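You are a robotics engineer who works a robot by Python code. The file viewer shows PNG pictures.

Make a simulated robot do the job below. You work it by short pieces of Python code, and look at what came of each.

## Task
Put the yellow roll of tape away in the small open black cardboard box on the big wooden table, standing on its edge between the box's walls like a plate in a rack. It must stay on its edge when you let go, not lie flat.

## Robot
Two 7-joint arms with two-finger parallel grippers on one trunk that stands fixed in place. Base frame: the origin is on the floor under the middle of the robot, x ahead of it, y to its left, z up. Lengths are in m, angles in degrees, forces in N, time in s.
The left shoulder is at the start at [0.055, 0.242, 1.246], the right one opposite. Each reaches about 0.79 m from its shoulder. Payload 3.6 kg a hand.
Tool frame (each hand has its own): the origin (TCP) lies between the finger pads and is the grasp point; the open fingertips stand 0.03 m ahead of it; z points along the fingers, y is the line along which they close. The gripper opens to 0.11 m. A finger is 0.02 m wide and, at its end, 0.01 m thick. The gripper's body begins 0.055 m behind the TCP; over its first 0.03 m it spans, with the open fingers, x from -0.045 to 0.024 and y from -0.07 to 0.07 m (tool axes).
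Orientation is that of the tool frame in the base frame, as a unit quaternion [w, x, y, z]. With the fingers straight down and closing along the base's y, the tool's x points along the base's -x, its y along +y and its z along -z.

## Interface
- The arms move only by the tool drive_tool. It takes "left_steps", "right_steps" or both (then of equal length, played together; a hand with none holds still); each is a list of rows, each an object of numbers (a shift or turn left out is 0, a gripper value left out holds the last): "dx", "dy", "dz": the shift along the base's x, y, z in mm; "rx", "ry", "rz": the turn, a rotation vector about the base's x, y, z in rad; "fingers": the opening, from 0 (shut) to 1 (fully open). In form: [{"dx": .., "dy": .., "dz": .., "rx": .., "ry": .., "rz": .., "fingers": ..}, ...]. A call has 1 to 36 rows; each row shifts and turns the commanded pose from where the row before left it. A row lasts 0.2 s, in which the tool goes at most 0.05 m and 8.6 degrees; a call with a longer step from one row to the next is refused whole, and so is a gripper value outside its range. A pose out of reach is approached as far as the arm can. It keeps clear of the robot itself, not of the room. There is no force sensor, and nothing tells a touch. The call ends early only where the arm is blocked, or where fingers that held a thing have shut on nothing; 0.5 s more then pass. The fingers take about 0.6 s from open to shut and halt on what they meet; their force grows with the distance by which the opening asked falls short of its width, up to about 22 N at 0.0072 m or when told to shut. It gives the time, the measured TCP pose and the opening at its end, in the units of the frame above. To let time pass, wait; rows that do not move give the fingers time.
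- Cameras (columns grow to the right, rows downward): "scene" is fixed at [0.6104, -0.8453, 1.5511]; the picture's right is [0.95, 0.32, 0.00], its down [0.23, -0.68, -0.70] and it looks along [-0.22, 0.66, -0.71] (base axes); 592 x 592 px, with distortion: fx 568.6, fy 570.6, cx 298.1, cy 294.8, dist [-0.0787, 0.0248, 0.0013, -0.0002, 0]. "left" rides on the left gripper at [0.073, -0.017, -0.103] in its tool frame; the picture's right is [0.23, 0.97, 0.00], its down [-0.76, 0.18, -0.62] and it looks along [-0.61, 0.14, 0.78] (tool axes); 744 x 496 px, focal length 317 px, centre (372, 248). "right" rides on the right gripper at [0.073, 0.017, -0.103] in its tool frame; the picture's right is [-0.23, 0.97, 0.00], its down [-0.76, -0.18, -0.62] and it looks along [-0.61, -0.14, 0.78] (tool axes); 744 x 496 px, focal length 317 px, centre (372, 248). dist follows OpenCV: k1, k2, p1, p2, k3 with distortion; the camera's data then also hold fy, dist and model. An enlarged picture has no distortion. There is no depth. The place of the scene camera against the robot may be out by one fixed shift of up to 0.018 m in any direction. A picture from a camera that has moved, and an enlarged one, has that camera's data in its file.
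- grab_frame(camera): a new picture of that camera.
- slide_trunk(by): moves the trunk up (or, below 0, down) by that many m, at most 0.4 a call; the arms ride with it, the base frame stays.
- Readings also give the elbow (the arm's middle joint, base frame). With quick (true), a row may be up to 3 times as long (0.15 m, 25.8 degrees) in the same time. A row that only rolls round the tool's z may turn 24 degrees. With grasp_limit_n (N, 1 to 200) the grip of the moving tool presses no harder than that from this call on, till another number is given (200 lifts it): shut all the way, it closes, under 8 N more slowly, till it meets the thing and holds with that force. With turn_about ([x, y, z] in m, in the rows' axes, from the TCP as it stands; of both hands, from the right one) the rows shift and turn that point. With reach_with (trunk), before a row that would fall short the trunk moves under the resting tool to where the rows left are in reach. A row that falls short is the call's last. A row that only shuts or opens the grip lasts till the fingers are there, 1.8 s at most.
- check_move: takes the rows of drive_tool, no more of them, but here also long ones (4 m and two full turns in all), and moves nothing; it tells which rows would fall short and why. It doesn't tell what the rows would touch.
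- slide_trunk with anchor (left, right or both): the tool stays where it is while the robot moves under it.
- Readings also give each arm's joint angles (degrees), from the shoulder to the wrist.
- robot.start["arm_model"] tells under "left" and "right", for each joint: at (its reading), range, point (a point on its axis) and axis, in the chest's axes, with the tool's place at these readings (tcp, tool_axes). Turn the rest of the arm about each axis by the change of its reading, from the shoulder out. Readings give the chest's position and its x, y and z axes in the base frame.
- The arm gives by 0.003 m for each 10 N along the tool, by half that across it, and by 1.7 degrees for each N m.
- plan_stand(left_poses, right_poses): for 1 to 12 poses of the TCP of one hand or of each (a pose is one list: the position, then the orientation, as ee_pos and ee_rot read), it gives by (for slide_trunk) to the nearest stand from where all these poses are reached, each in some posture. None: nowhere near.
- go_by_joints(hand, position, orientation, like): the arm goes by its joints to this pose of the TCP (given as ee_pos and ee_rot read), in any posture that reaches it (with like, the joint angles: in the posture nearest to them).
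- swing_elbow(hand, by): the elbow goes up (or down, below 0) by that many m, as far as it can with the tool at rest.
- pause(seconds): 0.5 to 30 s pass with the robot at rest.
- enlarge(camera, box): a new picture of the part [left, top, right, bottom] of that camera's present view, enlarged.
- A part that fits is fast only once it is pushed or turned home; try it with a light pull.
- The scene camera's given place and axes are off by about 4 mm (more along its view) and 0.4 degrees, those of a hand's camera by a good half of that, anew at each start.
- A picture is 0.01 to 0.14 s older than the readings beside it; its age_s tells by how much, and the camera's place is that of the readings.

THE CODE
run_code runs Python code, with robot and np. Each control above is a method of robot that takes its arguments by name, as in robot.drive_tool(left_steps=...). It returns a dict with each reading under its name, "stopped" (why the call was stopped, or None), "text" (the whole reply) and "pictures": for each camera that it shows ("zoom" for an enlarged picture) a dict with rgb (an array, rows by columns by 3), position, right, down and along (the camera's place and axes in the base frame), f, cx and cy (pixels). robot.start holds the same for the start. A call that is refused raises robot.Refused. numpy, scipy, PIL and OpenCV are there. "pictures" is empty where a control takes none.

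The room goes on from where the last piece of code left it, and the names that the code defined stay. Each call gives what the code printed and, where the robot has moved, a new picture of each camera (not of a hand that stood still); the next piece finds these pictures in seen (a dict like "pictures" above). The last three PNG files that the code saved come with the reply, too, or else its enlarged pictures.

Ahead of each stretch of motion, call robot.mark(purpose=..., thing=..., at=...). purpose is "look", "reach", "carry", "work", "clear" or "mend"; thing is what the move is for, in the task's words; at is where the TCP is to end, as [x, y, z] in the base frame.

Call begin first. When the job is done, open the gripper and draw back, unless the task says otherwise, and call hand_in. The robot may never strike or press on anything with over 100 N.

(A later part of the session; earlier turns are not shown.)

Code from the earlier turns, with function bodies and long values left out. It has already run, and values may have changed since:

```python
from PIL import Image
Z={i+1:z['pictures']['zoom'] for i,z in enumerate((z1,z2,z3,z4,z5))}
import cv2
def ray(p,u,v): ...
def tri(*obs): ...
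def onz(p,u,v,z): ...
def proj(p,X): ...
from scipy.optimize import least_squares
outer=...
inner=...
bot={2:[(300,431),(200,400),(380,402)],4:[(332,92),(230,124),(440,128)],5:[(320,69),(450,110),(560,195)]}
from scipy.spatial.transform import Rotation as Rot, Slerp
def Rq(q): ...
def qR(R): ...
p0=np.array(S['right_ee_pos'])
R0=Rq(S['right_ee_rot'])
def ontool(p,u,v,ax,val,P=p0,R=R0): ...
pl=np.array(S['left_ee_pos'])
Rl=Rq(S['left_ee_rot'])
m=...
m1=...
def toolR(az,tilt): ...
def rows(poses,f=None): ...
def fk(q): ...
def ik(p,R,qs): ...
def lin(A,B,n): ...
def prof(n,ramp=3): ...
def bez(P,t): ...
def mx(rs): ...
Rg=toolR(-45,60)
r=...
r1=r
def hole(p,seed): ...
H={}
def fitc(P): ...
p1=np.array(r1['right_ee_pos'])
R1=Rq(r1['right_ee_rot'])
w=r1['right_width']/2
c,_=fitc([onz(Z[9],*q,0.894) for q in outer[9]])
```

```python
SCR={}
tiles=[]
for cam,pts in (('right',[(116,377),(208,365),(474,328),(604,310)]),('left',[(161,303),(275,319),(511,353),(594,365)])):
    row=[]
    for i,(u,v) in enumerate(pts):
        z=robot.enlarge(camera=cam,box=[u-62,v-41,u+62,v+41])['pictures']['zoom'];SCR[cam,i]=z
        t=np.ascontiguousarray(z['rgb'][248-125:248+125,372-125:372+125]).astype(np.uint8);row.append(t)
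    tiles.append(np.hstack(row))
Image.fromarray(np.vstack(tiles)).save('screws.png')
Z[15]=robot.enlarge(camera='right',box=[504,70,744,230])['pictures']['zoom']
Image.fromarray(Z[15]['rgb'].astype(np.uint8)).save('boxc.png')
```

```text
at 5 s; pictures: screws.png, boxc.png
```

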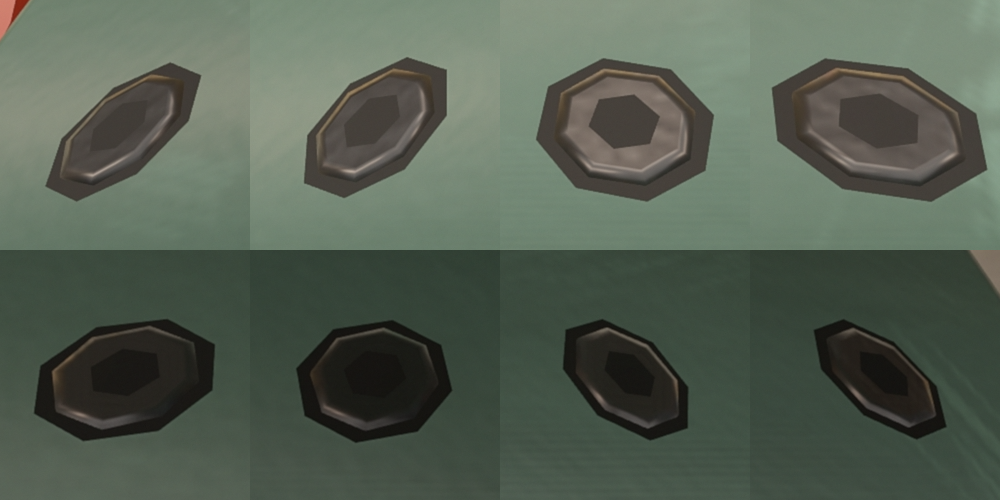

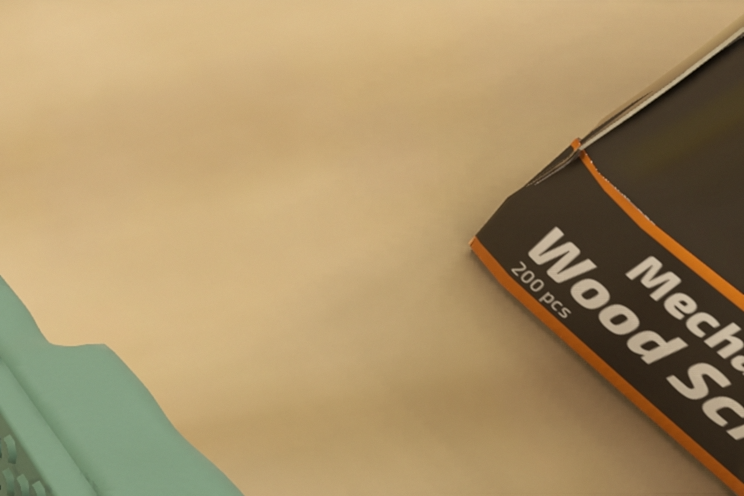

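```python
Z[16]=robot.enlarge(camera='scene',box=[325,330,425,430])['pictures']['zoom']
POSE={'r0':(p0,R0,0.1099),'r1':(p1,R1,r1['right_width']),'l0':(pl,Rl,0.1099),'l1':(np.array(r1['left_ee_pos']),Rq(r1['left_ee_rot']),0.1099)}
# gripper features: (pic, cam, pose, kind, sx, sy, u, v)
G=[]
def tips(k,cam,pose,lst):
    for sx,sy,u,v in lst:G.append((Z[k],cam,pose,'tip',sx,sy,u,v))
tips(11,'right','r1',[(1,1,574,128),(-1,1,577,218),(1,-1,92,230),(-1,-1,131,304)])
tips(8,'right','r0',[(1,1,91,63),(-1,1,90,175)]);tips(3,'right','r0',[(1,-1,205,306),(-1,-1,273,429)])
tips(12,'left','l1',[(1,-1,99,130),(-1,-1,99,212),(1,1,629,243),(-1,1,591,312)])
tips(10,'scene','r1',[(1,1,231,419),(-1,-1,472,311)])
tips(6,'scene','r0',[(1,1,380,371),(-1,1,424,379)]);tips(7,'scene','l0',[(1,1,373,386),(-1,1,424,394)])
for cam,pose,cs in (('right','r1',[(123.5,131.5),(125.5,127),(125,129),(129,129)]),('left','l1',[(124.5,130),(124,131),(125.5,129.5),(130,129.5)])):
    for i,(u,v) in enumerate(cs):G.append((SCR[cam,i],cam,pose,'scr',[1,0,0,1][i],[-1,-1,1,1][i],u+247,v+123))
for (a,b,u,v) in [(1,1,131,121),(0,1,190,99),(0,-1,329,46),(1,-1,384,24)]:G.append((Z[10],'scene','r1','scr',a,b,u,v))
CAMOF={1:('scene',None),2:('scene',None),3:('right','r0'),4:('right','r0'),5:('left','l0'),9:('right','r1'),13:('right','r1'),14:('scene',None),15:('right','r1')}
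PT={'A+':[(1,233,33),(3,436,173)],'A-':[(1,68,163),(3,244,130)],'B+':[(1,496,273),(3,405,438)],'Ln':[(1,90,169),(3,256,147)],'Rn':[(1,244,46),(3,433,185)],
 'tab':[(2,325,157),(4,501,259),(5,535,313),(9,221,387)],'tabb':[(4,492,196),(5,605,262),(9,254,430)],'red':[(14,300.5,281),(13,224,240)],'bc':[(1,530,378),(15,470,248)]}
def corr(p,c,dp=None):
    M=np.c_[p['right'],p['down'],p['along']];M2=M@Rot.from_rotvec(c[3:]).as_matrix();pos=p['position']+M@c[:3]
    if dp is not None:
        P,d=dp;Rd=Rot.from_rotvec(d[3:]).as_matrix();pos=P+d[:3]+Rd@(pos-P);M2=Rd@M2
    q=dict(p);q.update(position=pos,right=M2[:,0],down=M2[:,1],along=M2[:,2]);return q
def BA():
    pk=list(POSE);nk=list(PT)
    def un(x):
        C=dict(zip(['scene','right','left'],x[:18].reshape(3,6)));g=x[18:25];roll=x[25:29]
        D=dict(zip(pk,x[29:29+6*len(pk)].reshape(-1,6)));X=dict(zip(nk,x[29+6*len(pk):].reshape(-1,3)));return C,g,roll,D,X
    def f(x):
        C,g,roll,D,X=un(x);res=[C['scene']/([.008]*3+[.006]*3),C['right']/([.0025]*3+[.004]*3),C['left']/([.0025]*3+[.004]*3),(g[:4]-[0.01,0.028,0.0003,0.024])/[.0007,.003,.0007,.001]]
        for k in D:res.append(D[k]/([.0003]*3+[.0015]*3))
        for p,cam,pose,kind,a,b,u,v in G:
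            P,R,w=POSE[pose];t=[a*g[0],b*(w/2+g[2]),g[1]] if kind=='tip' else [g[3],b*g[5+a],g[4]]
            if cam=='scene':P=P+D[pose][:3];R=Rot.from_rotvec(D[pose][3:])*R
            res.append((proj(corr(p,C[cam]),P+R.apply(t))[0]-[u,v])/2.0)
        def cp(k):
            cam,pose=CAMOF[k];return corr(Z[k],C[cam],None if pose is None else (POSE[pose][0],D[pose]))
        for k in H:
            q=cp(k);res.append(np.array([np.linalg.norm(onz(q,*h,roll[2])[:2]-roll[:2])-roll[3] for h in H[k][::4]])/0.0002)
        for n_ in PT:
            for k,u,v in PT[n_]:res.append((proj(cp(k),X[n_])[0]-[u,v])/3.0)
        return np.concatenate(res)
    x0=np.r_[np.zeros(18),0.01,0.028,0,0.024,-0.065,0.025,0.045,0.587,-0.412,0.897,0.0175,np.zeros(6*len(pk)),np.concatenate([tri(*[(Z[k],u,v) for k,u,v in PT[n_]])[0] for n_ in PT])]
    r=least_squares(f,x0,loss='soft_l1',x_scale=1e-3)
    sd=np.sqrt(np.diag(np.linalg.inv(r.jac.T@r.jac)))
    return un(r.x),un(sd),r
(C,g,roll,D,X),sd,rr=BA()
print(rr.cost,len(rr.fun),np.abs(rr.fun).max())
for k in C:print(k,C[k][:3]*1e3,np.degrees(C[k][3:]))
print('g',g*1e3,sd[1]*1e3);print('roll',roll,sd[2]*1e3)
for k in X:print(k,X[k])
print(rr.fun.round(1))
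```

```text
11.73137400019892 196 1.7986603661168554
scene [-3.085  -2.9626  3.0714] [ 0.1792  0.1402 -0.2437]
right [ 1.6905 -1.6933  4.4967] [0.0728 0.184  0.0127]
left [-0.772  -1.8612 -3.7267] [ 0.025  -0.0513  0.0324]
g [  9.6417  28.3286   0.8386  23.2987 -65.2954  25.1565  45.8596] [0.1361 0.8681 0.2312 0.3535 0.9245 0.1762 0.3117]
roll [ 0.5818 -0.4103  0.9006  0.0172] [0.6494 0.5391 0.8167 0.0438]
A+ [ 0.3838 -0.48    0.9359]
A- [ 0.3595 -0.5291  0.9351]
B+ [ 0.4737 -0.5238  0.936 ]
Ln [ 0.3653 -0.5285  0.9342]
Rn [ 0.3877 -0.4823  0.935 ]
tab [ 0.583  -0.3785  0.9003]
tabb [ 0.583  -0.3783  0.8821]
red [ 0.6814 -0.232   0.8977]
bc [ 0.4797 -0.5212  0.8815]
[-0.4 -0.4  0.4  0.5  0.4 -0.7  0.7 -0.7  1.8  0.3  0.8  0.1 -0.3 -0.7 -1.5  0.1 -0.2  0.1 -0.5  0.1  0.8 -0.7  0.1  0.1  0.2 -0.2 -0.  -0.1 -0.  -0.2  0.
  0.2 -0.1  0.3 -0.   0.1 -0.3  0.3  0.1  0.  -0.   0.   0.   0.   0.   0.   0.6 -0.6  0.4 -0.8 -0.1 -0.3 -0.4 -0.1 -0.5 -0.1 -0.3 -0.8  0.4  0.6  0.5  1.
 -0.3 -0.2 -0.4  1.6 -0.3 -0.4 -0.  -0.1 -0.3 -1.  -0.3  0.4 -0.1  0.2 -0.2  0.8  0.4 -0.1 -0.5 -0.2 -0.2 -0.3  0.1 -0.1 -0.1  0.2 -0.   0.2 -0.1 -0.2  0.1
  0.1  0.4  0.2 -0.3 -0.  -0.2  0.1 -0.2 -0.1  0.  -0.   0.3  0.5  0.4  0.5 -0.  -0.   0.2  0.2  0.4 -0.1 -0.1 -0.1  0.1 -0.  -0.1 -0.3  0.   0.  -0.   0.2
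 -0.2  0.1 -0.1 -0.2  0.2  0.1  0.  -0.  -0.1  0.3 -0.   0.1 -0.4 -0.1  0.1  0.1  0.1 -0.3 -0.2  0.1  0.1  0.1 -0.  -0.   0.   0.2 -0.2 -0.4 -0.1 -0.1  0.2
 -0.1 -0.1 -0.1 -0.1  0.   0.1  0.1 -0.2  0.1  0.3  0.2 -0.1  0.   0.1  0.1 -0.1  0.   0.1  0.  -0.2 -0.1 -0.3 -0.3  0.   0.  -0.3 -0.1 -0.4 -0.1 -0.2 -0.1
 -0.5  0.3 -0.1  0.4 -0.1  0.1 -1.5 -0.3 -0.5 -0.3]
at 5 s; pictures: 035_zoom.png
```

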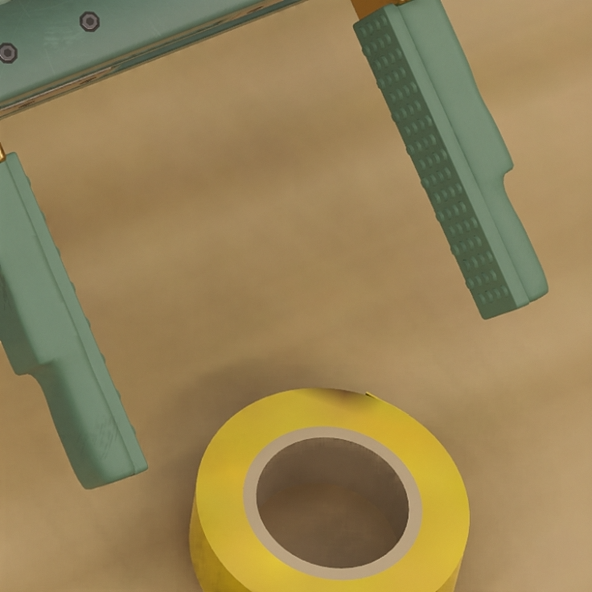

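```python
ZT=0.8815
tc=np.array([roll[0],roll[1],0.8985]);pg=tc-Rg.apply([0,0,0.019])
T=prof(5,2);sl=Slerp([0,1],Rot.concatenate([R1,Rg]))
poses=[(p1+(pg-p1)*t,sl(t)) for t in T]
rs=rows(poses,0.85-0.13*T[1:]);print(mx(rs),pg,qR(Rg))
robot.mark(purpose='reach',thing='yellow roll of tape',at=pg.tolist())
r2=robot.drive_tool(right_steps=rs);print(r2['text'])
Z[17]=robot.enlarge(camera='scene',box=[320,350,440,470])['pictures']['zoom']
```

```text
(np.float64(11.192679506231977), np.float64(0.11440576026110268)) [ 0.5701 -0.3987  0.908 ] [0.19134171618254486, 0.8001031451912657, -0.33141357403559174, 0.4619397662556433]
time: 7.0
left_ee_pos: [0.3455, -0.037, 1.161]
left_ee_rot: [-0.002, -0.001, 1.0, 0.0]
left_width: 0.1099
left_joint angles: [121.4, 7.2, -95.4, 104.0, 144.8, -99.1, 124.3]
left_elbow: [0.3387, 0.2515, 1.3776]
right_ee_pos: [0.5727, -0.3989, 0.9078]
right_ee_rot: [0.19, 0.803, -0.328, 0.461]
right_width: 0.0779
right_joint angles: [68.0, 47.8, -95.0, 89.7, 36.8, -94.6, -39.0]
right_elbow: [0.2581, -0.4537, 1.1355]
right joints allow a turn about the tool's z of: [300.0, -150.0]
trunk travel left (down, up): [-0.361, 0.402]
chest position: [0.0369, -0.0002, 1.2461]
chest axes: [[0.995, 0.0, -0.0997], [0.0, 1.0, 0.0002], [0.0997, -0.0002, 0.995]]
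at 7 s; pictures: scene, right, 037_zoom.png
```

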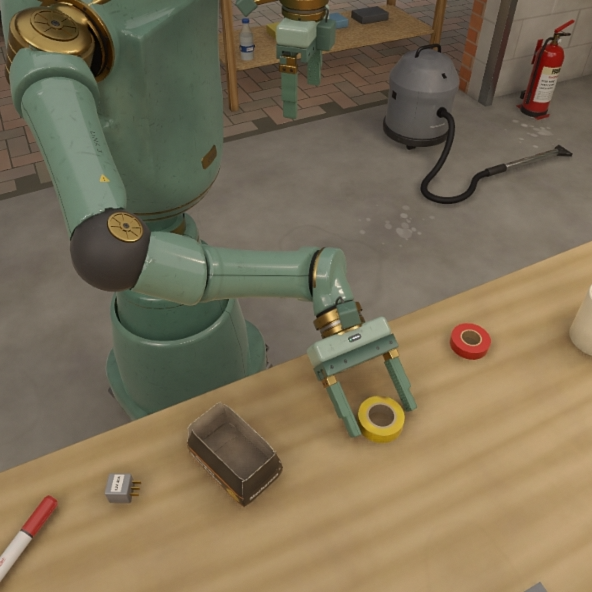

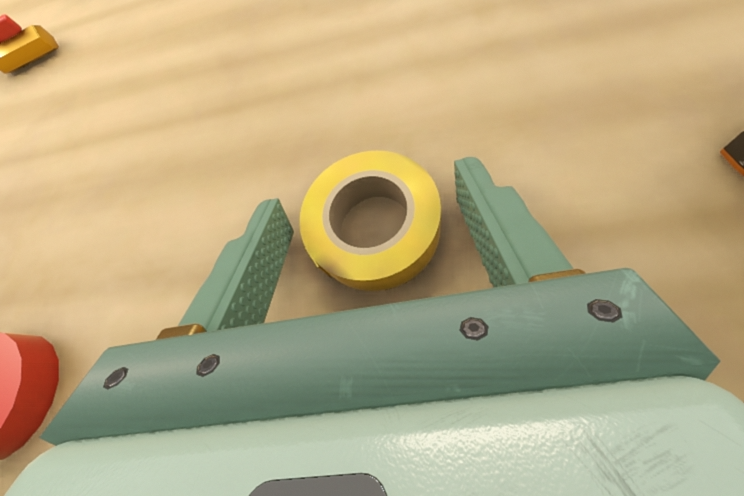

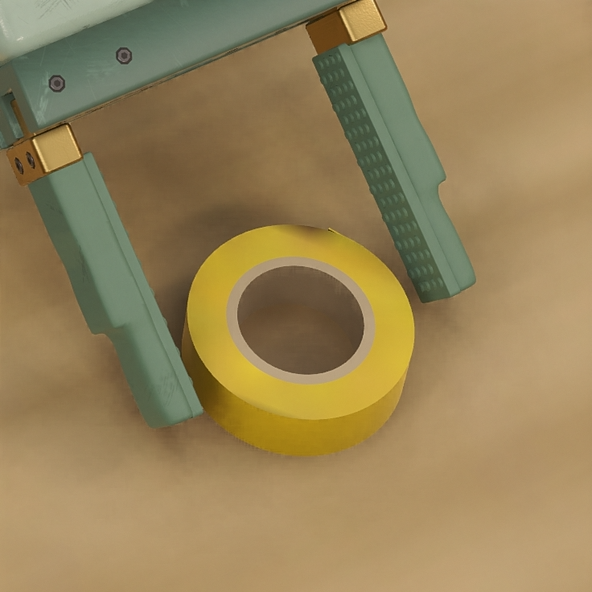

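```python
def pose(r):return np.array(r['right_ee_pos']),Rq(r['right_ee_rot'])
p2,R2=pose(r2)
Z[18]=robot.enlarge(camera='right',box=[250,140,490,300])['pictures']['zoom']
def circ(c,n,r,N=60):
    n=np.array(n,float);u=np.cross(n,[0.3,0.5,0.81]);u/=np.linalg.norm(u);v=np.cross(n,u);t=np.linspace(0,2*np.pi,N)
    return c+r*(np.outer(np.cos(t),u)+np.outer(np.sin(t),v))
H[18]=hole(Z[18],cv2.fitEllipse(proj(corr(Z[18],C['right']),circ(roll[:3],[0,0,1],roll[3])).astype(np.float32)))
POSE['r2']=(p2,R2,r2['right_width']);CAMOF[18]=('right','r2')
tips(17,'scene','r2',[(1,1,203,412),(-1,-1,423,303)])
(C,g,roll,D,X),sd,rr=BA();print(rr.cost,roll,X['tabb'],R2.inv().apply(roll[:3]-[0,0,0.0095]-p2))
if abs(roll[2]-0.9006)<0.002:
    robot.mark(purpose='reach',thing='yellow roll of tape',at=p2.tolist())
    r3=robot.drive_tool(right_steps=[{'fingers':0}]);print(r3['text'])
    Z[19]=robot.enlarge(camera='right',box=[250,140,490,300])['pictures']['zoom']
    Z[20]=robot.enlarge(camera='scene',box=[320,350,440,470])['pictures']['zoom']
```

```text
15.846545948579369 [ 0.5822 -0.4104  0.9006  0.0172] [ 0.5834 -0.3783  0.8822] [-0.007   0.0015  0.0212]
time: 7.9
left_ee_pos: [0.3453, -0.0369, 1.161]
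left_ee_rot: [-0.001, 0.0, 1.0, 0.0]
left_width: 0.1099
left_joint angles: [121.4, 7.2, -95.4, 104.0, 144.8, -99.0, 124.3]
left_elbow: [0.3387, 0.2515, 1.3776]
right_ee_pos: [0.5716, -0.3987, 0.9079]
right_ee_rot: [0.189, 0.803, -0.328, 0.461]
right_width: 0.06
right_joint angles: [67.9, 47.8, -95.0, 89.7, 36.8, -94.7, -38.9]
right_elbow: [0.2581, -0.4537, 1.1355]
right joints allow a turn about the tool's z of: [300.0, -150.0]
trunk travel left (down, up): [-0.361, 0.402]
chest position: [0.0366, -0.0001, 1.2461]
chest axes: [[0.995, -0.0001, -0.0995], [0.0001, 1.0, 0.0001], [0.0995, -0.0001, 0.995]]
at 8 s; pictures: scene, right, 039_zoom.png, 041_zoom.png, 042_zoom.png
```

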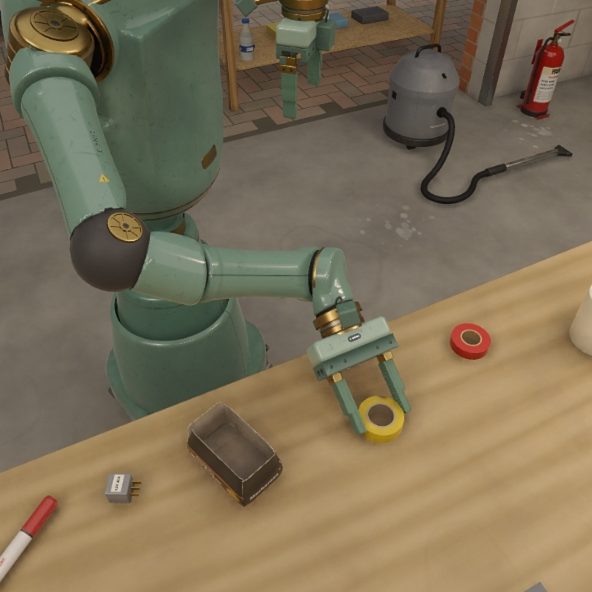

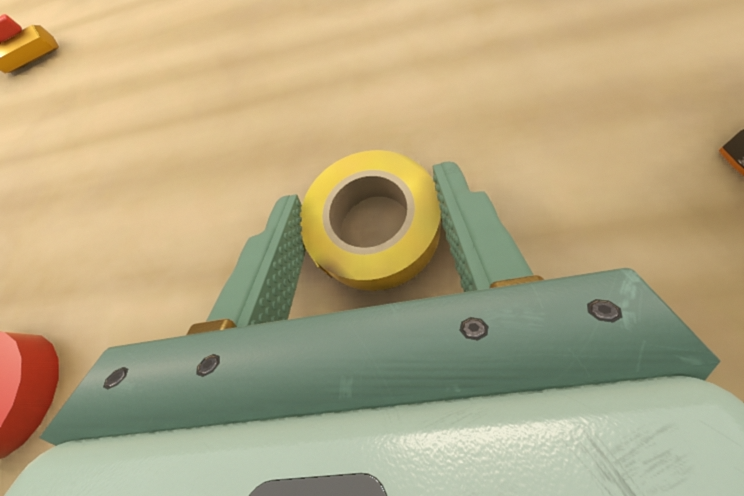

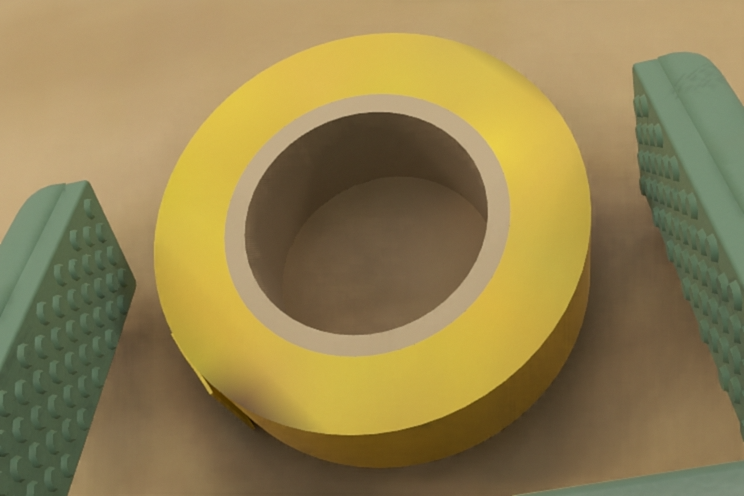

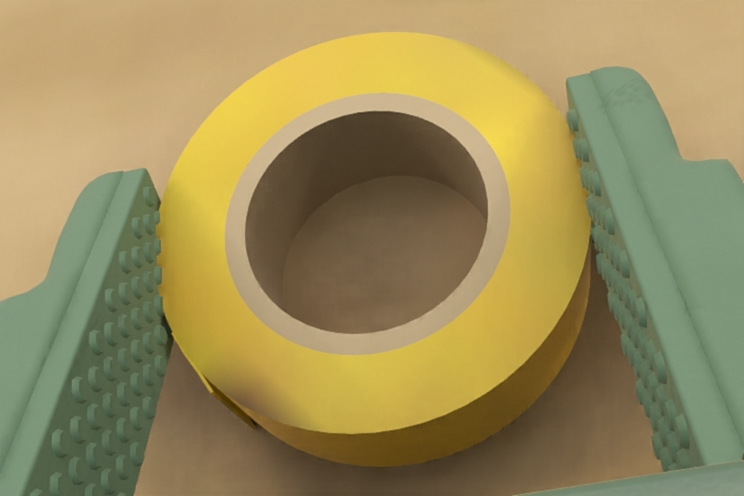

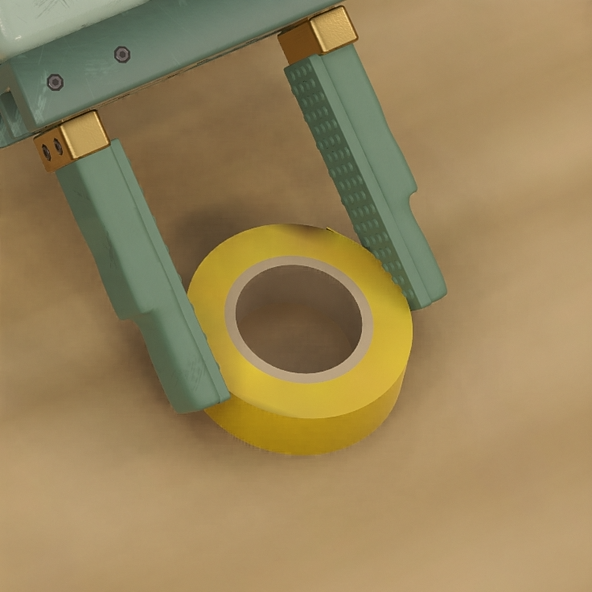

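```python
p3,R3=pose(r3)
zm=np.mean([X[k][2] for k in ('A+','A-','B+','Ln','Rn')]);print('mouth z',zm,X['bc'])
c1=corr(Z[1],C['scene']);c3=corr(Z[3],C['right'],(p0,D['r0']))
E={k:np.array([onz(c1,*q,zm) for q in m1[k]]+[onz(c3,*q,zm) for q in m[k]]) for k in m}
bc=np.array([0.4185,-0.5265,0]);ang=np.radians(-25.7);L=np.array([np.cos(ang),np.sin(ang),0]);W=np.array([-np.sin(ang),np.cos(ang),0])
for k in E:print(k,(np.c_[(E[k]-bc)@L,(E[k]-bc)@W]*1e3).round(1).tolist())
c19=corr(Z[19],C['right'])
H19=hole(Z[19],cv2.fitEllipse(proj(c19,circ(roll[:3],[0,0,1],roll[3])).astype(np.float32)))
cc,_=fitc([onz(c19,*q,roll[2]) for q in H19]);print(cc)
rt=R3.inv().apply(np.r_[cc[:2],roll[2]-0.0095]-p3);nt=R3.inv().apply([0,0,1]);print('roll in tool',rt,nt,np.degrees(np.arctan2(-nt[2],nt[0])))
Rp=toolR(np.degrees(ang)-90,-30);print('roll axis',Rp.apply(nt))
rc=bc+W*0.010+[0,0,ZT+0.002+0.0307];pp=rc-Rp.apply(rt);print('pp',pp)
for sx in (1,-1):
    a=pp+Rp.apply([sx*0.011,0,0.03]);d=Rp.apply([0,0,-1]);b=a+d*(zm-a[2])/d[2];print('tip w',(a-bc)@W,'mouth w',(b-bc)@W)
hover=pp+[0,0,zm+0.015-(ZT+0.002)]
n=17;T=prof(n,2)
sl=Slerp([0,1],Rot.concatenate([R3,Rp]))
Tr=np.r_[0,prof(n-1,2)]
ctrl=[p3,p3+[0,0,0.13],hover+[0,0,0.06],hover]
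poses=[(bez(ctrl,t),sl(s)) for t,s in zip(T,Tr)]
rs=rows(poses);print(mx(rs))
for p,R in poses:
    pts=np.vstack([circ(p+R.apply(rt+s*0.0095*nt),R.apply(nt),0.031) for s in (1,-1)]);c=p+R.apply(rt)
    print(np.array([(c-bc)@L,(c-bc)@W,pts[:,2].min(),(p+R.apply([-0.045,0,-0.055]))[2]]))
print(robot.check_move(right_steps=rs)['text'])
```

```text
mouth z 0.9352932745789222 [ 0.48   -0.5214  0.8815]
A [[-51.7, -28.0], [-53.3, -22.3], [-53.0, -0.2], [-52.8, 23.4], [-51.8, 27.0], [-51.9, -28.1], [-53.9, -12.4], [-53.7, 4.7], [-52.9, 22.1], [-50.8, 27.0]]
R [[-46.6, 26.4], [-41.5, 28.3], [-3.5, 28.7], [33.1, 27.5], [45.7, 25.9], [-46.8, 26.5], [-42.2, 28.1], [-18.1, 28.3], [8.3, 27.5], [37.1, 26.7], [47.5, 24.5]]
B [[48.6, 26.8], [50.7, 21.3], [51.2, -1.3], [50.7, -23.0], [49.2, -28.0], [49.4, 26.0], [50.7, 0.6], [51.2, -18.8]]
L [[-46.3, -25.2], [-42.2, -26.8], [-0.6, -27.1], [40.2, -27.0], [48.3, -25.3], [-47.4, -24.7], [-39.7, -26.3], [-12.7, -26.9], [16.7, -26.5], [34.4, -25.8]]
[ 0.5817 -0.4104  0.0173]
roll in tool [-0.0067  0.0012  0.0217] [ 0.8638  0.0011 -0.5038] 30.25380756627028
roll axis [-0.4347 -0.9006  0.0044]
pp [ 0.4167 -0.5331  0.9297]
tip w -0.0012137284310461567 mouth w -0.022633914569373997
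tip w 0.01783883045221155 mouth w 0.002769497274969601
(np.float64(22.044820662758713), np.float64(7.616325673038541))
[0.0967 0.1754 0.8816 0.8967]
[0.0965 0.175  0.8916 0.9066]
[0.0947 0.1724 0.908  0.9278]
[0.0903 0.1659 0.9248 0.9539]
[0.0842 0.1563 0.9382 0.9789]
[0.0768 0.1442 0.9494 1.0015]
[0.0685 0.13   0.9586 1.0216]
[0.0597 0.1145 0.9657 1.0391]
[0.0505 0.0983 0.971  1.0539]
[0.0412 0.0818 0.9744 1.0659]
[0.0323 0.0656 0.976  1.0751]
[0.0239 0.0505 0.976  1.0814]
[0.0163 0.0369 0.9744 1.0849]
[0.0099 0.0255 0.9711 1.0853]
[0.0048 0.0167 0.9663 1.0827]
[0.0015 0.0113 0.9598 1.0772]
[0.0001 0.0098 0.9535 1.0706]
[-0.      0.01    0.95    1.0666]
every row is in reach
at 8 s; pictures: scene
```

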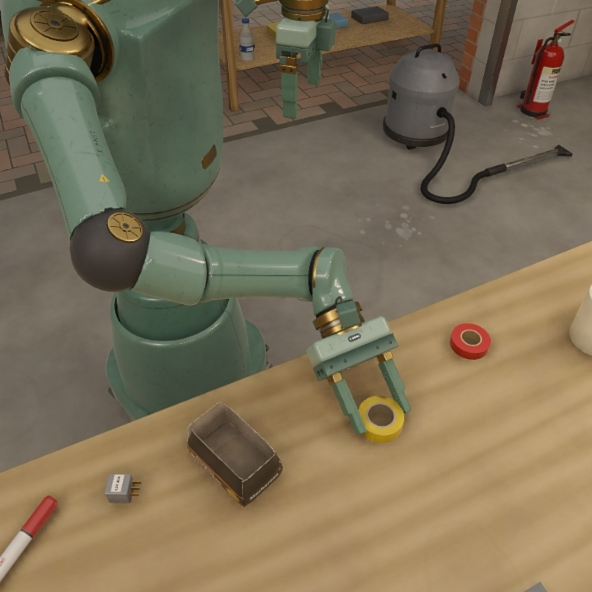

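```python
rt[1]=0
Rp=toolR(np.degrees(ang)-90,-29.75)
rc=bc-L*0.001+W*0.0115+[0,0,ZT+0.002+0.0307];pp=rc-Rp.apply(rt)
hover=pp+[0,0,zm+0.012-(ZT+0.002)]
sl=Slerp([0,1],Rot.concatenate([R3,Rp]))
ctrl=[p3,p3+[0,0,0.13],hover+[0,0,0.06],hover]
poses=[(bez(ctrl,t),sl(s)) for t,s in zip(T,Tr)]
rs=rows(poses)
robot.mark(purpose='carry',thing='yellow roll of tape',at=pp.tolist())
r4=robot.drive_tool(right_steps=rs);print(r4['text']);print(hover,qR(Rp))
Z[21]=robot.enlarge(camera='right',box=[250,140,490,300])['pictures']['zoom']
Z[22]=robot.enlarge(camera='scene',box=[155,350,315,510])['pictures']['zoom']
Z[23]=robot.enlarge(camera='right',box=[170,0,560,260])['pictures']['zoom']
```

```text
time: 9.7
left_ee_pos: [0.3463, -0.0361, 1.161]
left_ee_rot: [-0.001, -0.001, 1.0, 0.0]
left_width: 0.1099
left_joint angles: [121.1, 7.2, -95.4, 104.0, 144.6, -98.9, 124.3]
left_elbow: [0.3387, 0.2515, 1.3776]
right_ee_pos: [0.5095, -0.4494, 1.0149]
right_ee_rot: [0.035, 0.769, -0.585, 0.256]
right_width: 0.0
right_joint angles: [77.2, 68.6, -79.1, 103.5, 81.7, -97.0, -37.9]
right_elbow: [0.1898, -0.5215, 1.2086]
right joints allow a turn about the tool's z of: [210.0, -130.0]
trunk travel left (down, up): [-0.361, 0.402]
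chest position: [0.0357, -0.001, 1.2479]
chest axes: [[0.9952, 0.0001, -0.0982], [0.0, 1.0, 0.0006], [0.0982, -0.0005, 0.9952]]
stopped in row 8 (right hand): the held thing left the tool; the commanded pose is now the measured one
[ 0.4154 -0.5307  0.9935] [0.21734647855845823, -0.5143047313534664, 0.8182848223888854, 0.13660564048993917]
at 10 s; pictures: scene, right, 047_zoom.png, 048_zoom.png, 049_zoom.png
```

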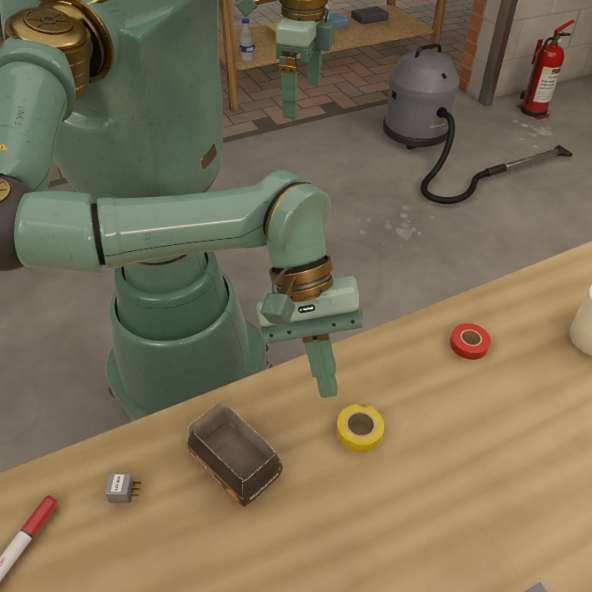

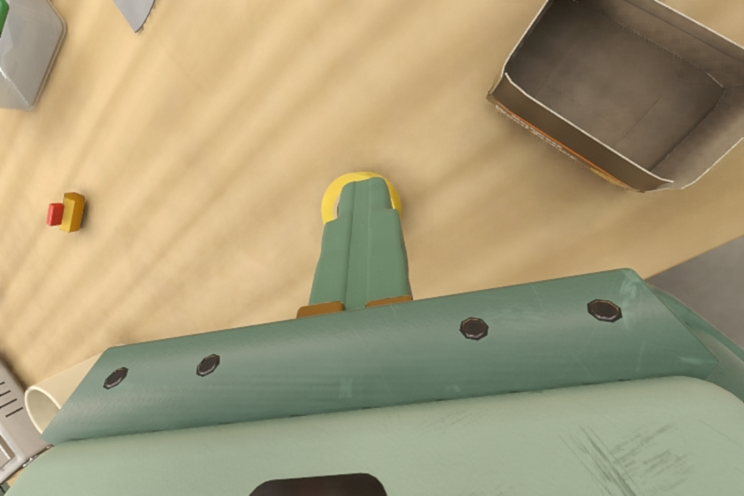

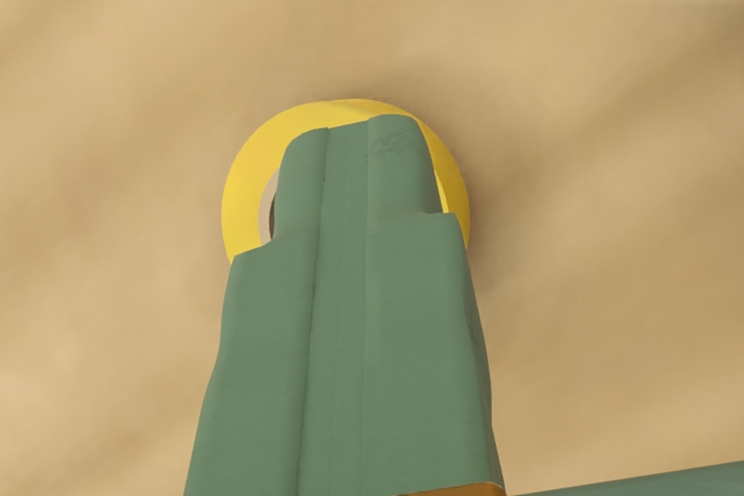

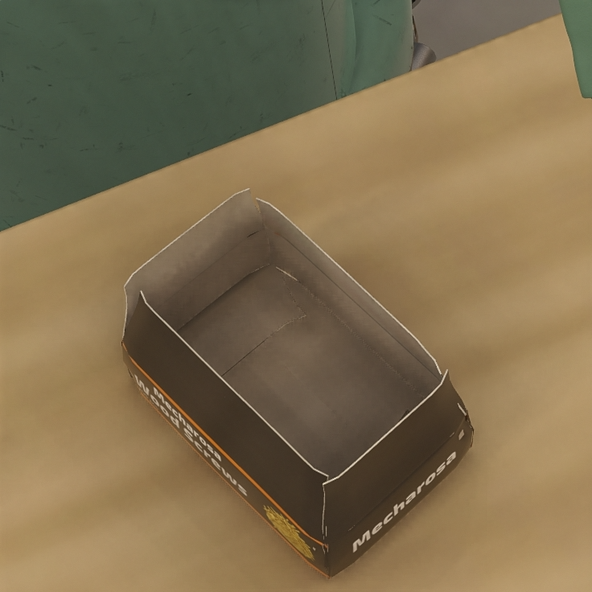

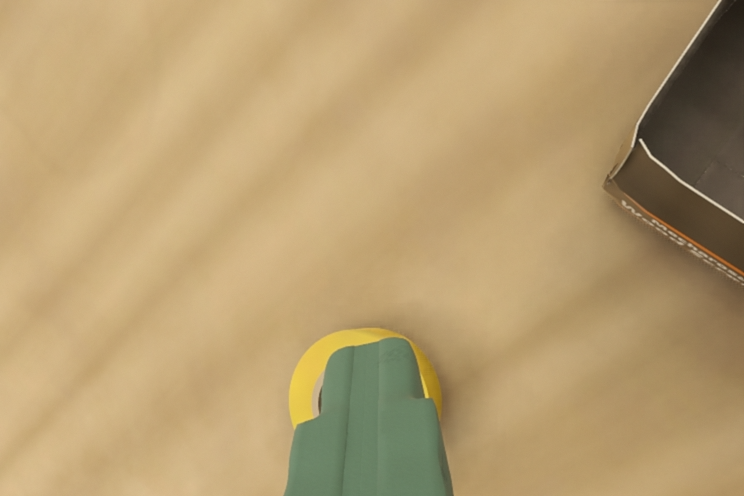

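```python
p4,R4=pose(r4)
Z[24]=robot.enlarge(camera='scene',box=[310,375,410,475])['pictures']['zoom']
Z[25]=robot.enlarge(camera='right',box=[444,0,744,200])['pictures']['zoom']
c18=corr(Z[18],C['right'])
print('open tips',ontool(c18,633,66,0,g[0],p2,R2),ontool(c18,88,181,0,g[0],p2,R2),r2['right_width']/2)
print('shut tips',ontool(c19,567,79,0,g[0],p3,R3),ontool(c19,146,169,0,g[0],p3,R3),r3['right_width']/2)
o18=[(154,250),(591,210),(392,33),(352,435),(228,98),(520,358)]
print('outer',fitc([onz(c18,*q,roll[2]) for q in o18]),'inner',fitc([onz(c18,*q,roll[2]) for q in H[18]]))
```

```text
open tips [0.0096 0.0413 0.0292] [ 0.0096 -0.0395  0.0297] 0.03895
shut tips [0.0096 0.0324 0.0292] [ 0.0096 -0.0301  0.0291] 0.03
outer (array([ 0.5829, -0.4105,  0.0307]), np.float64(0.0005498384825795982)) inner (array([ 0.5828, -0.4105,  0.0172]), np.float64(6.905548749619114e-05))
at 10 s; pictures: 051_zoom.png, 052_zoom.png
```

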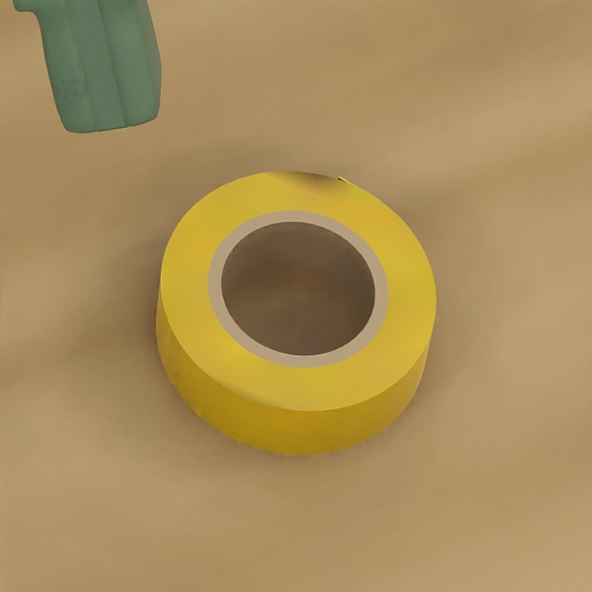

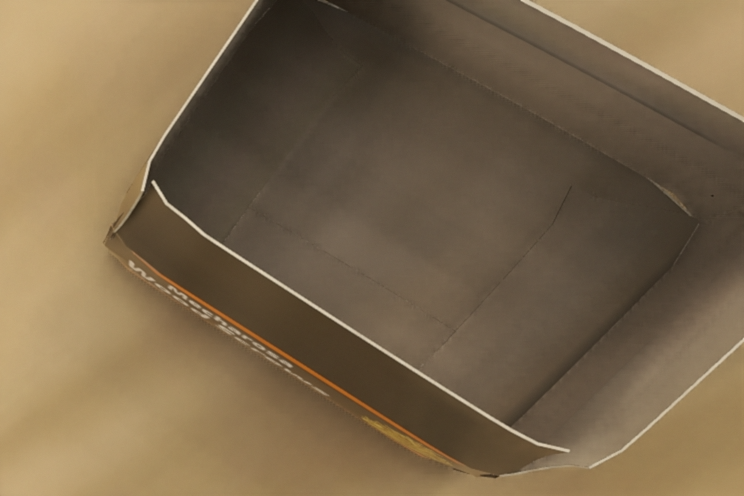

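```python
for k,(P,R) in ((3,(p0,R0)),(11,(p1,R1)),(18,(p2,R2)),(19,(p3,R3)),(21,(p4,R4))):
    print(k,R.inv().apply(Z[k]['position']-P),R.inv().apply(Z[k]['along']),R.inv().apply(Z[k]['right']))
c11=corr(Z[11],C['right']);print(ontool(c11,574,128,0,g[0],p1,R1),ontool(c11,92,230,0,g[0],p1,R1),r1['right_width']/2)
c21=corr(Z[21],C['right']);print('shut',[ontool(c21,*q,0,g[0],p4,R4) for q in [(328,128),(369,119),(348,123),(234,257),(455,213),(272,241),(441,211)]])
c24=corr(Z[24],C['scene'])
c,_=fitc([onz(c24,*q,roll[2]) for q in [(221,283),(375,295),(292,222),(304,355)]])
H24=hole(Z[24],cv2.fitEllipse(proj(c24,circ(np.r_[c[:2],roll[2]],[0,0,1],c[2])).astype(np.float32)))
cn,_=fitc([onz(c24,*q,roll[2]) for q in H24]);print('new',cn,_, 'old by scene',fitc([onz(corr(Z[2],C['scene']),*q,roll[2]) for q in H[2]]))
tb=onz(c24,340,177,roll[2]);print('tab az',np.degrees(np.arctan2(tb[1]-cn[1],tb[0]-cn[0])))
print('hand',fitc([onz(c21,*q,roll[2]) for q in [(221,215),(229,262),(240,147),(290,108),(330,100),(448,205)]]))
c25=corr(Z[25],C['right'])
print('floor pt',tri((c1,308,202),(c3,287,277),(c25,571,187)),tri((c1,308,202),(c25,571,187)))
print('Rn',tri((c1,244,46),(c25,570,451)),X['Rn'])
```

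```text
3 [ 0.0726  0.0164 -0.1042] [-0.6064 -0.1401  0.7827] [-0.2268  0.9739 -0.0012]
11 [ 0.0724  0.0169 -0.1035] [-0.6082 -0.1434  0.7808] [-0.2266  0.974   0.0023]
18 [ 0.0733  0.0182 -0.1045] [-0.606  -0.1435  0.7824] [-0.2283  0.9735  0.0019]
19 [ 0.0732  0.0181 -0.1049] [-0.6055 -0.1422  0.783 ] [-0.2267  0.9739  0.0015]
21 [ 0.0736  0.017  -0.1029] [-0.6097 -0.1399  0.7802] [-0.2242  0.9745 -0.0006]
[0.0096 0.048  0.0277] [ 0.0096 -0.0483  0.0278] 0.04755
shut [array([ 0.0096, -0.0029,  0.0309]), array([0.0096, 0.0032, 0.0311]), array([0.0096, 0.0001, 0.0312]), array([ 0.0096, -0.0137,  0.0014]), array([0.0096, 0.0138, 0.0016]), array([ 0.0096, -0.009 ,  0.0033]), array([0.0096, 0.0122, 0.0026])]
new [ 0.5591 -0.4322  0.0173] 0.00019327814025020887 old by scene (array([ 0.5822, -0.4104,  0.0173]), np.float64(0.00012483528097458063))
tab az 86.12457605670951
hand (array([ 0.5585, -0.4329,  0.031 ]), np.float64(0.00017970661447577058))
floor pt (array([ 0.4107, -0.5276,  0.9426]), [0.014, 0.0096, 0.0065]) (array([ 0.4163, -0.5248,  0.9489]), [0.0095, 0.0095])
Rn (array([ 0.3879, -0.4831,  0.9366]), [0.0005, 0.0005]) [ 0.3879 -0.4825  0.935 ]
at 10 s; pictures: none, as the robot has not moved
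```

```python
def Mc(p):return Rot.from_matrix(np.c_[p['right'],p['down'],p['along']])
ref={'r0':(3,p0,R0),'r1':(11,p1,R1),'r2':(18,p2,R2),'r3':(19,p3,R3),'r4':(21,p4,R4)}
Rm=Rot.concatenate([R.inv()*Mc(Z[k]) for k,P,R in ref.values()]).mean();tm=np.mean([R.inv().apply(Z[k]['position']-P) for k,P,R in ref.values()],0);print(tm)
def campose(p):
    R=Mc(p)*Rm.inv();return p['position']-R.apply(tm),R
wd={'r0':0.1099,'r1':r1['right_width'],'r2':r2['right_width'],'r3':r3['right_width'],'r4':0.0}
for n_,(k,P,R) in ref.items():
    a,b=campose(Z[k]);print(n_,(a-P)*1e3,np.degrees((b*R.inv()).as_rotvec()));POSE[n_]=(a,b,wd[n_])
tips(18,'right','r2',[(1,1,633,66),(1,-1,88,181),(-1,-1,136,284)]);tips(19,'right','r3',[(1,1,567,79),(1,-1,146,169)])
tips(20,'scene','r3',[(1,1,230,399)])
for (k,ps,a,b,u,v) in [(17,'r2',1,1,56.5,83),(17,'r2',0,1,124,56),(20,'r3',1,1,55,82),(20,'r3',0,1,122,55)]:G.append((Z[k],'scene',ps,'scr',a,b,u,v))
CAMOF[25]=('right','r4');PT['Rn'].append((25,570,451));PT['A+'].append((25,589,468));PT['B+'].append((25,142,192));PT['bc'].append((25,103,243))
(C,g,roll,D,X),sd,rr=BA();print(rr.cost,np.abs(rr.fun).max(),roll,g)
for k in C:print(k,C[k][:3]*1e3,np.degrees(C[k][3:]))
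for k in X:print(k,X[k])
for k in D:print(k,D[k][:3]*1e3,np.degrees(D[k][3:]))
c24=corr(Z[24],C['scene']);cn,_=fitc([onz(c24,*q,roll[2]) for q in H24]);print(cn)
c21=corr(Z[21],C['right']);print('hand',fitc([onz(c21,*q,roll[2]) for q in [(221,215),(229,262),(240,147),(290,108),(330,100),(448,205)]]))
```

```text
[ 0.073   0.0173 -0.104 ]
r0 [ 0.3643 -0.6658  0.1173] [ 0.1353  0.0536 -0.0186]
r1 [ 0.3992  0.5057 -0.8322] [0.0945 0.0109 0.0927]
r2 [-0.5474 -0.3613  0.595 ] [ 0.034  -0.1262 -0.0072]
r3 [-0.8014 -0.2283  0.7078] [-0.0713 -0.0965  0.0088]
r4 [ 0.4232 -0.5418 -0.6409] [0.0952 0.1342 0.1388]
16.084073582818966 2.723872953405193 [ 0.5829 -0.4105  0.8997  0.0172] [ 0.0096  0.0292  0.0009  0.0235 -0.0648  0.0252  0.046 ]
scene [-2.3059 -3.1507  1.9661] [ 0.1048  0.1229 -0.3048]
right [ 1.2924 -1.8663  5.4224] [ 0.0302  0.1652 -0.0548]
left [-0.796  -2.4175 -3.5661] [-0.037  -0.0238  0.0066]
A+ [ 0.3845 -0.4804  0.9353]
A- [ 0.3603 -0.5298  0.9343]
B+ [ 0.4745 -0.524   0.9349]
Ln [ 0.3661 -0.5291  0.9334]
Rn [ 0.3882 -0.483   0.9348]
tab [ 0.584  -0.3787  0.8994]
tabb [ 0.5841 -0.3784  0.8812]
red [ 0.6825 -0.2316  0.8967]
bc [ 0.4811 -0.5219  0.8808]
r0 [0.0437 0.1496 0.1187] [ 0.0283 -0.028   0.026 ]
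r1 [ 0.1424 -0.2535  0.2021] [-0.007  -0.0233  0.0399]
l0 [ 0.0535  0.041  -0.0693] [0.0317 0.0013 0.0259]
l1 [-0. -0.  0.] [-0. -0. -0.]
r2 [-0.8172  0.1091 -0.1   ] [ 0.0018  0.001  -0.002 ]
r3 [ 0.0196 -0.1114 -0.0702] [ 0.0033 -0.0011  0.0024]
r4 [ 0.0424  0.0175 -0.0489] [ 0.0086 -0.0056 -0.0025]
[ 0.5598 -0.4324  0.0173]
hand (array([ 0.5594, -0.4327,  0.031 ]), np.float64(0.00017942898223709258))
at 10 s; pictures: none, as the robot has not moved
```

```python
ZT=0.881
def grasp(cxy,az,tilt,d,clear):
    R=toolR(az,tilt);cross=np.array([cxy[0],cxy[1],ZT+clear+d*np.cos(np.radians(tilt))])
    return cross-R.apply([-0.01,0,0.03-d]),R
cxy=np.array([0.5595,-0.4325])
pg,Rg=grasp(cxy,-55,65.5,0.014,0.0012)
print(pg,'housing clearance',(pg+Rg.apply([-0.045,0,-0.055]))[2]-ZT,'roll in tool',Rg.inv().apply(np.r_[cxy,ZT+0.0093]-pg))
pre=pg-Rg.apply([0,0,0.006])+[0,0,0.006]
n=11;T=prof(n,2);Tr=np.r_[prof(n-2,2),1,1]
sl=Slerp([0,1],Rot.concatenate([R4,Rg]))
ctrl=[p4,pre+(pre-pg)*6,pre]
poses=[(bez(ctrl,t),sl(min(s,1))) for t,s in zip(T,Tr)]
rs=rows(poses,np.minimum(0.76,np.arange(1,n+1)*0.26));print(mx(rs))
c=robot.check_move(right_steps=rs);print(c['text'])
if 'every row' in c['text']:
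    robot.mark(purpose='mend',thing='yellow roll of tape',at=pg.tolist())
    r5=robot.drive_tool(right_steps=rs);print(r5['text']);print(pre,qR(Rg))
    Z[26]=robot.enlarge(camera='right',box=[250,140,490,300])['pictures']['zoom']
    Z[27]=robot.enlarge(camera='scene',box=[300,355,420,475])['pictures']['zoom']
```

```text
[ 0.5535 -0.424   0.9037] housing clearance 0.004600281145101359 roll in tool [-0.0079 -0.      0.015 ]
(np.float64(14.828165459146177), np.float64(5.731224718002477))
every row is in reach
time: 12.2
left_ee_pos: [0.3471, -0.0361, 1.1612]
left_ee_rot: [-0.002, 0.0, 1.0, 0.0]
left_width: 0.1099
left_joint angles: [121.2, 7.2, -95.4, 104.0, 144.6, -98.9, 124.3]
left_elbow: [0.3387, 0.2515, 1.3776]
right_ee_pos: [0.551, -0.4195, 0.912]
right_ee_rot: [0.251, 0.748, -0.386, 0.478]
right_width: 0.0841
right_joint angles: [66.8, 46.4, -95.6, 88.3, 41.7, -109.0, -26.2]
right_elbow: [0.2631, -0.4483, 1.1326]
right joints allow a turn about the tool's z of: [280.0, -160.0]
trunk travel left (down, up): [-0.361, 0.402]
chest position: [0.0349, -0.0006, 1.247]
chest axes: [[0.9951, 0.0, -0.0989], [0.0, 1.0, 0.0002], [0.0989, -0.0002, 0.9951]]
[ 0.5504 -0.4195  0.9122] [0.24979421194972673, 0.746010715624935, -0.38834859791286996, 0.47985021657627225]
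at 12 s; pictures: scene, right, 055_zoom.png, 056_zoom.png
```

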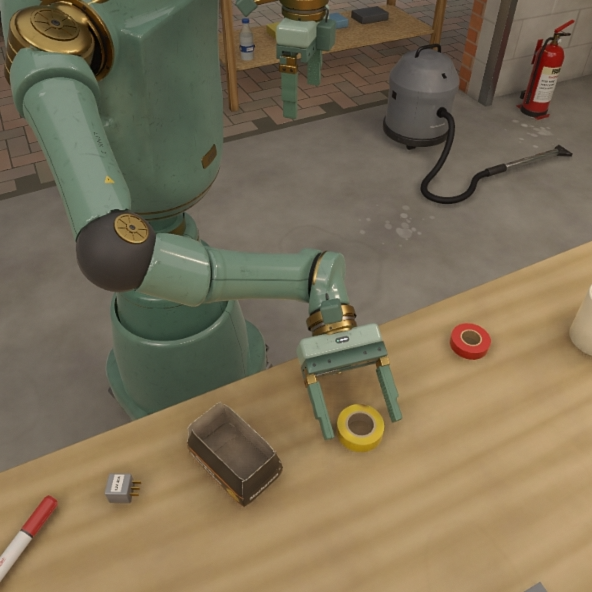

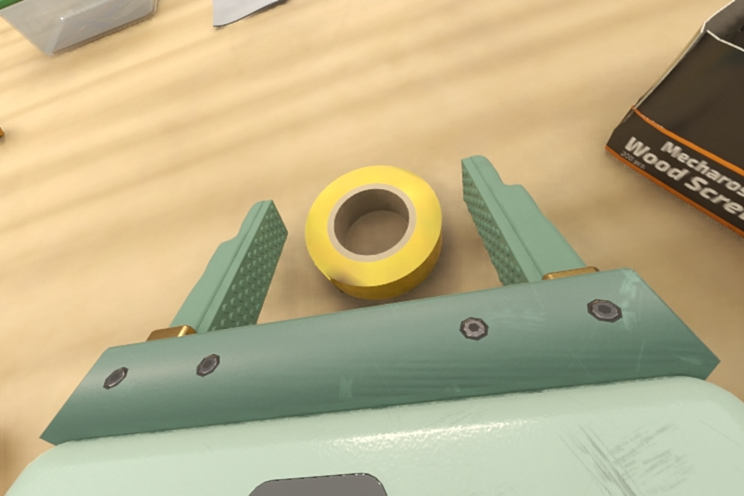

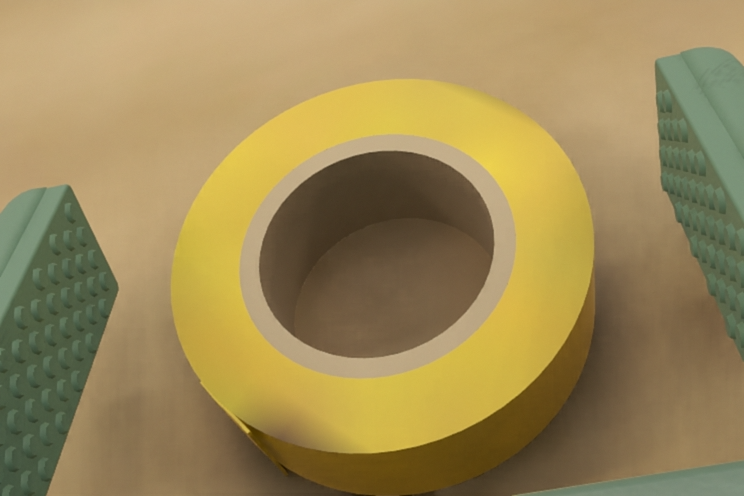

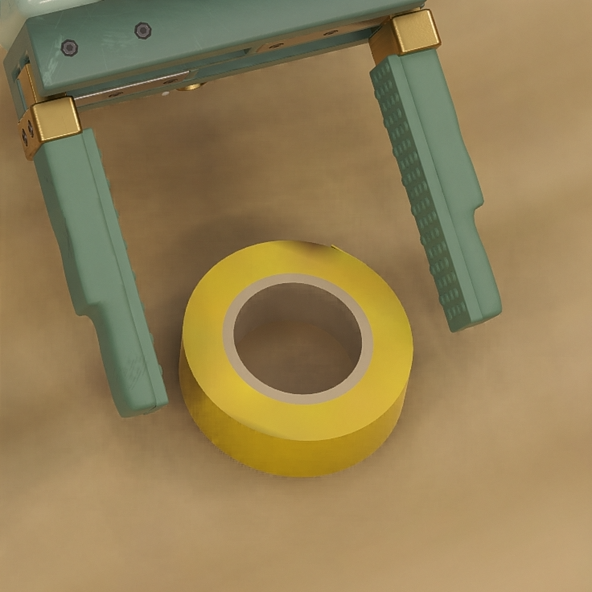

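```python
def toolcam(p):
    q=dict(p);M=Rm.as_matrix();q.update(position=tm.copy(),right=M[:,0],down=M[:,1],along=M[:,2]);return corr(q,C['right'])
def rollpose(p,seed,c0,n0,fixn=False):
    h=hole(p,cv2.fitEllipse(np.array(seed,np.float32)));h=hole(p,cv2.fitEllipse(np.array(h,np.float32)))
    q=toolcam(p);ds=np.array([ray(q,*a)[1] for a in h]);o=q['position']
    u=np.cross(n0,[0,1,0]);v=np.cross(n0,u)
    def nn(x):n=n0+x[3]*u+x[4]*v;return n/np.linalg.norm(n)
    def f(x):
        n=nn(x);P=o+ds*(((x[:3]-o)@n)/(ds@n))[:,None]
        return np.r_[(np.linalg.norm(P-x[:3],axis=1)-roll[3])/5e-5,x[3:]*(1e4 if fixn else 1)]
    r=least_squares(f,np.r_[c0,0,0],loss='soft_l1');n=nn(r.x)
    return r.x[:3]-n*0.0093,n,h
p5,R5=pose(r5);a5,b5=campose(Z[26]);print((a5-p5)*1e3)
n0=b5.inv().apply([0,0,1])
for fx in (False,True):
    c_,n_,h=rollpose(Z[26],[(259,266),(494,243),(388,151),(362,358),(300,183),(455,322)],[0,0,0.02],n0,fx)
    print(c_,n_,n0,'world via cam',a5+b5.apply(c_),'via reading',p5+R5.apply(c_))
print(fitc([onz(corr(Z[26],C['right']),*q,roll[2]) for q in h]))
print('shift wanted',(R5.apply(c_)-Rg.apply([-0.0079,0,0.015]))*1e3,(pg-p5)*1e3)
```

```text
[-0.1599 -0.1911  0.4385]
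[-0.0139 -0.      0.0236] [ 0.9096  0.0049 -0.4155] [ 0.9094  0.005  -0.4159] world via cam [ 0.5598 -0.4326  0.89  ] via reading [ 0.5599 -0.4324  0.8895]
[-0.0139 -0.      0.0237] [ 0.9094  0.005  -0.4159] [ 0.9094  0.005  -0.4159] world via cam [ 0.5598 -0.4326  0.8899] via reading [ 0.5599 -0.4324  0.8895]
(array([ 0.5596, -0.4324,  0.0172]), np.float64(9.077567951227411e-05))
shift wanted [ 2.9819 -4.4139 -9.1135] [ 2.5277 -4.4706 -8.2596]
at 12 s; pictures: none, as the robot has not moved
```

```python
d=np.array([2.9,-4.4,-8.8])
robot.mark(purpose='mend',thing='yellow roll of tape',at=(p5+d/1e3).tolist())
rs=[dict(dx=d[0]*k,dy=d[1]*k,dz=d[2]*k,fingers=f) for k,f in ((0.6,0.71),(0.4,0.66))]+[{'fingers':0.62},{'fingers':0}]
r6=robot.drive_tool(right_steps=rs);print(r6['text'])
Z[28]=robot.enlarge(camera='right',box=[250,150,490,310])['pictures']['zoom']
Z[29]=robot.enlarge(camera='scene',box=[300,355,420,475])['pictures']['zoom']
def track(p,c,n):
    top=c+n*0.0093
    return rollpose(p,proj(toolcam(p),circ(top,n,roll[3])),top,n)[:2]
p6,R6=pose(r6)
rt,nt=track(Z[28],np.array([-0.008,0,0.015]),R6.inv().apply([0,0,1]));print(rt,nt,p6+R6.apply(rt))
```

```text
time: 14.0
left_ee_pos: [0.347, -0.036, 1.1612]
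left_ee_rot: [-0.001, 0.0, 1.0, 0.0]
left_width: 0.1099
left_joint angles: [121.2, 7.2, -95.4, 104.0, 144.6, -98.9, 124.3]
left_elbow: [0.3387, 0.2515, 1.3776]
right_ee_pos: [0.5545, -0.4238, 0.9028]
right_ee_rot: [0.249, 0.748, -0.385, 0.48]
right_width: 0.0602
right_joint angles: [66.3, 45.7, -96.3, 85.7, 39.9, -106.1, -26.7]
right_elbow: [0.2632, -0.4433, 1.1256]
right joints allow a turn about the tool's z of: [280.0, -160.0]
trunk travel left (down, up): [-0.361, 0.402]
chest position: [0.0348, -0.0005, 1.2471]
chest axes: [[0.9951, 0.0, -0.0988], [0.0, 1.0, 0.0001], [0.0988, -0.0001, 0.9951]]
[-0.0074  0.      0.0139] [ 0.9088  0.005  -0.4172] [ 0.56   -0.4317  0.8903]
at 14 s; pictures: scene, right, 059_zoom.png, 060_zoom.png
```

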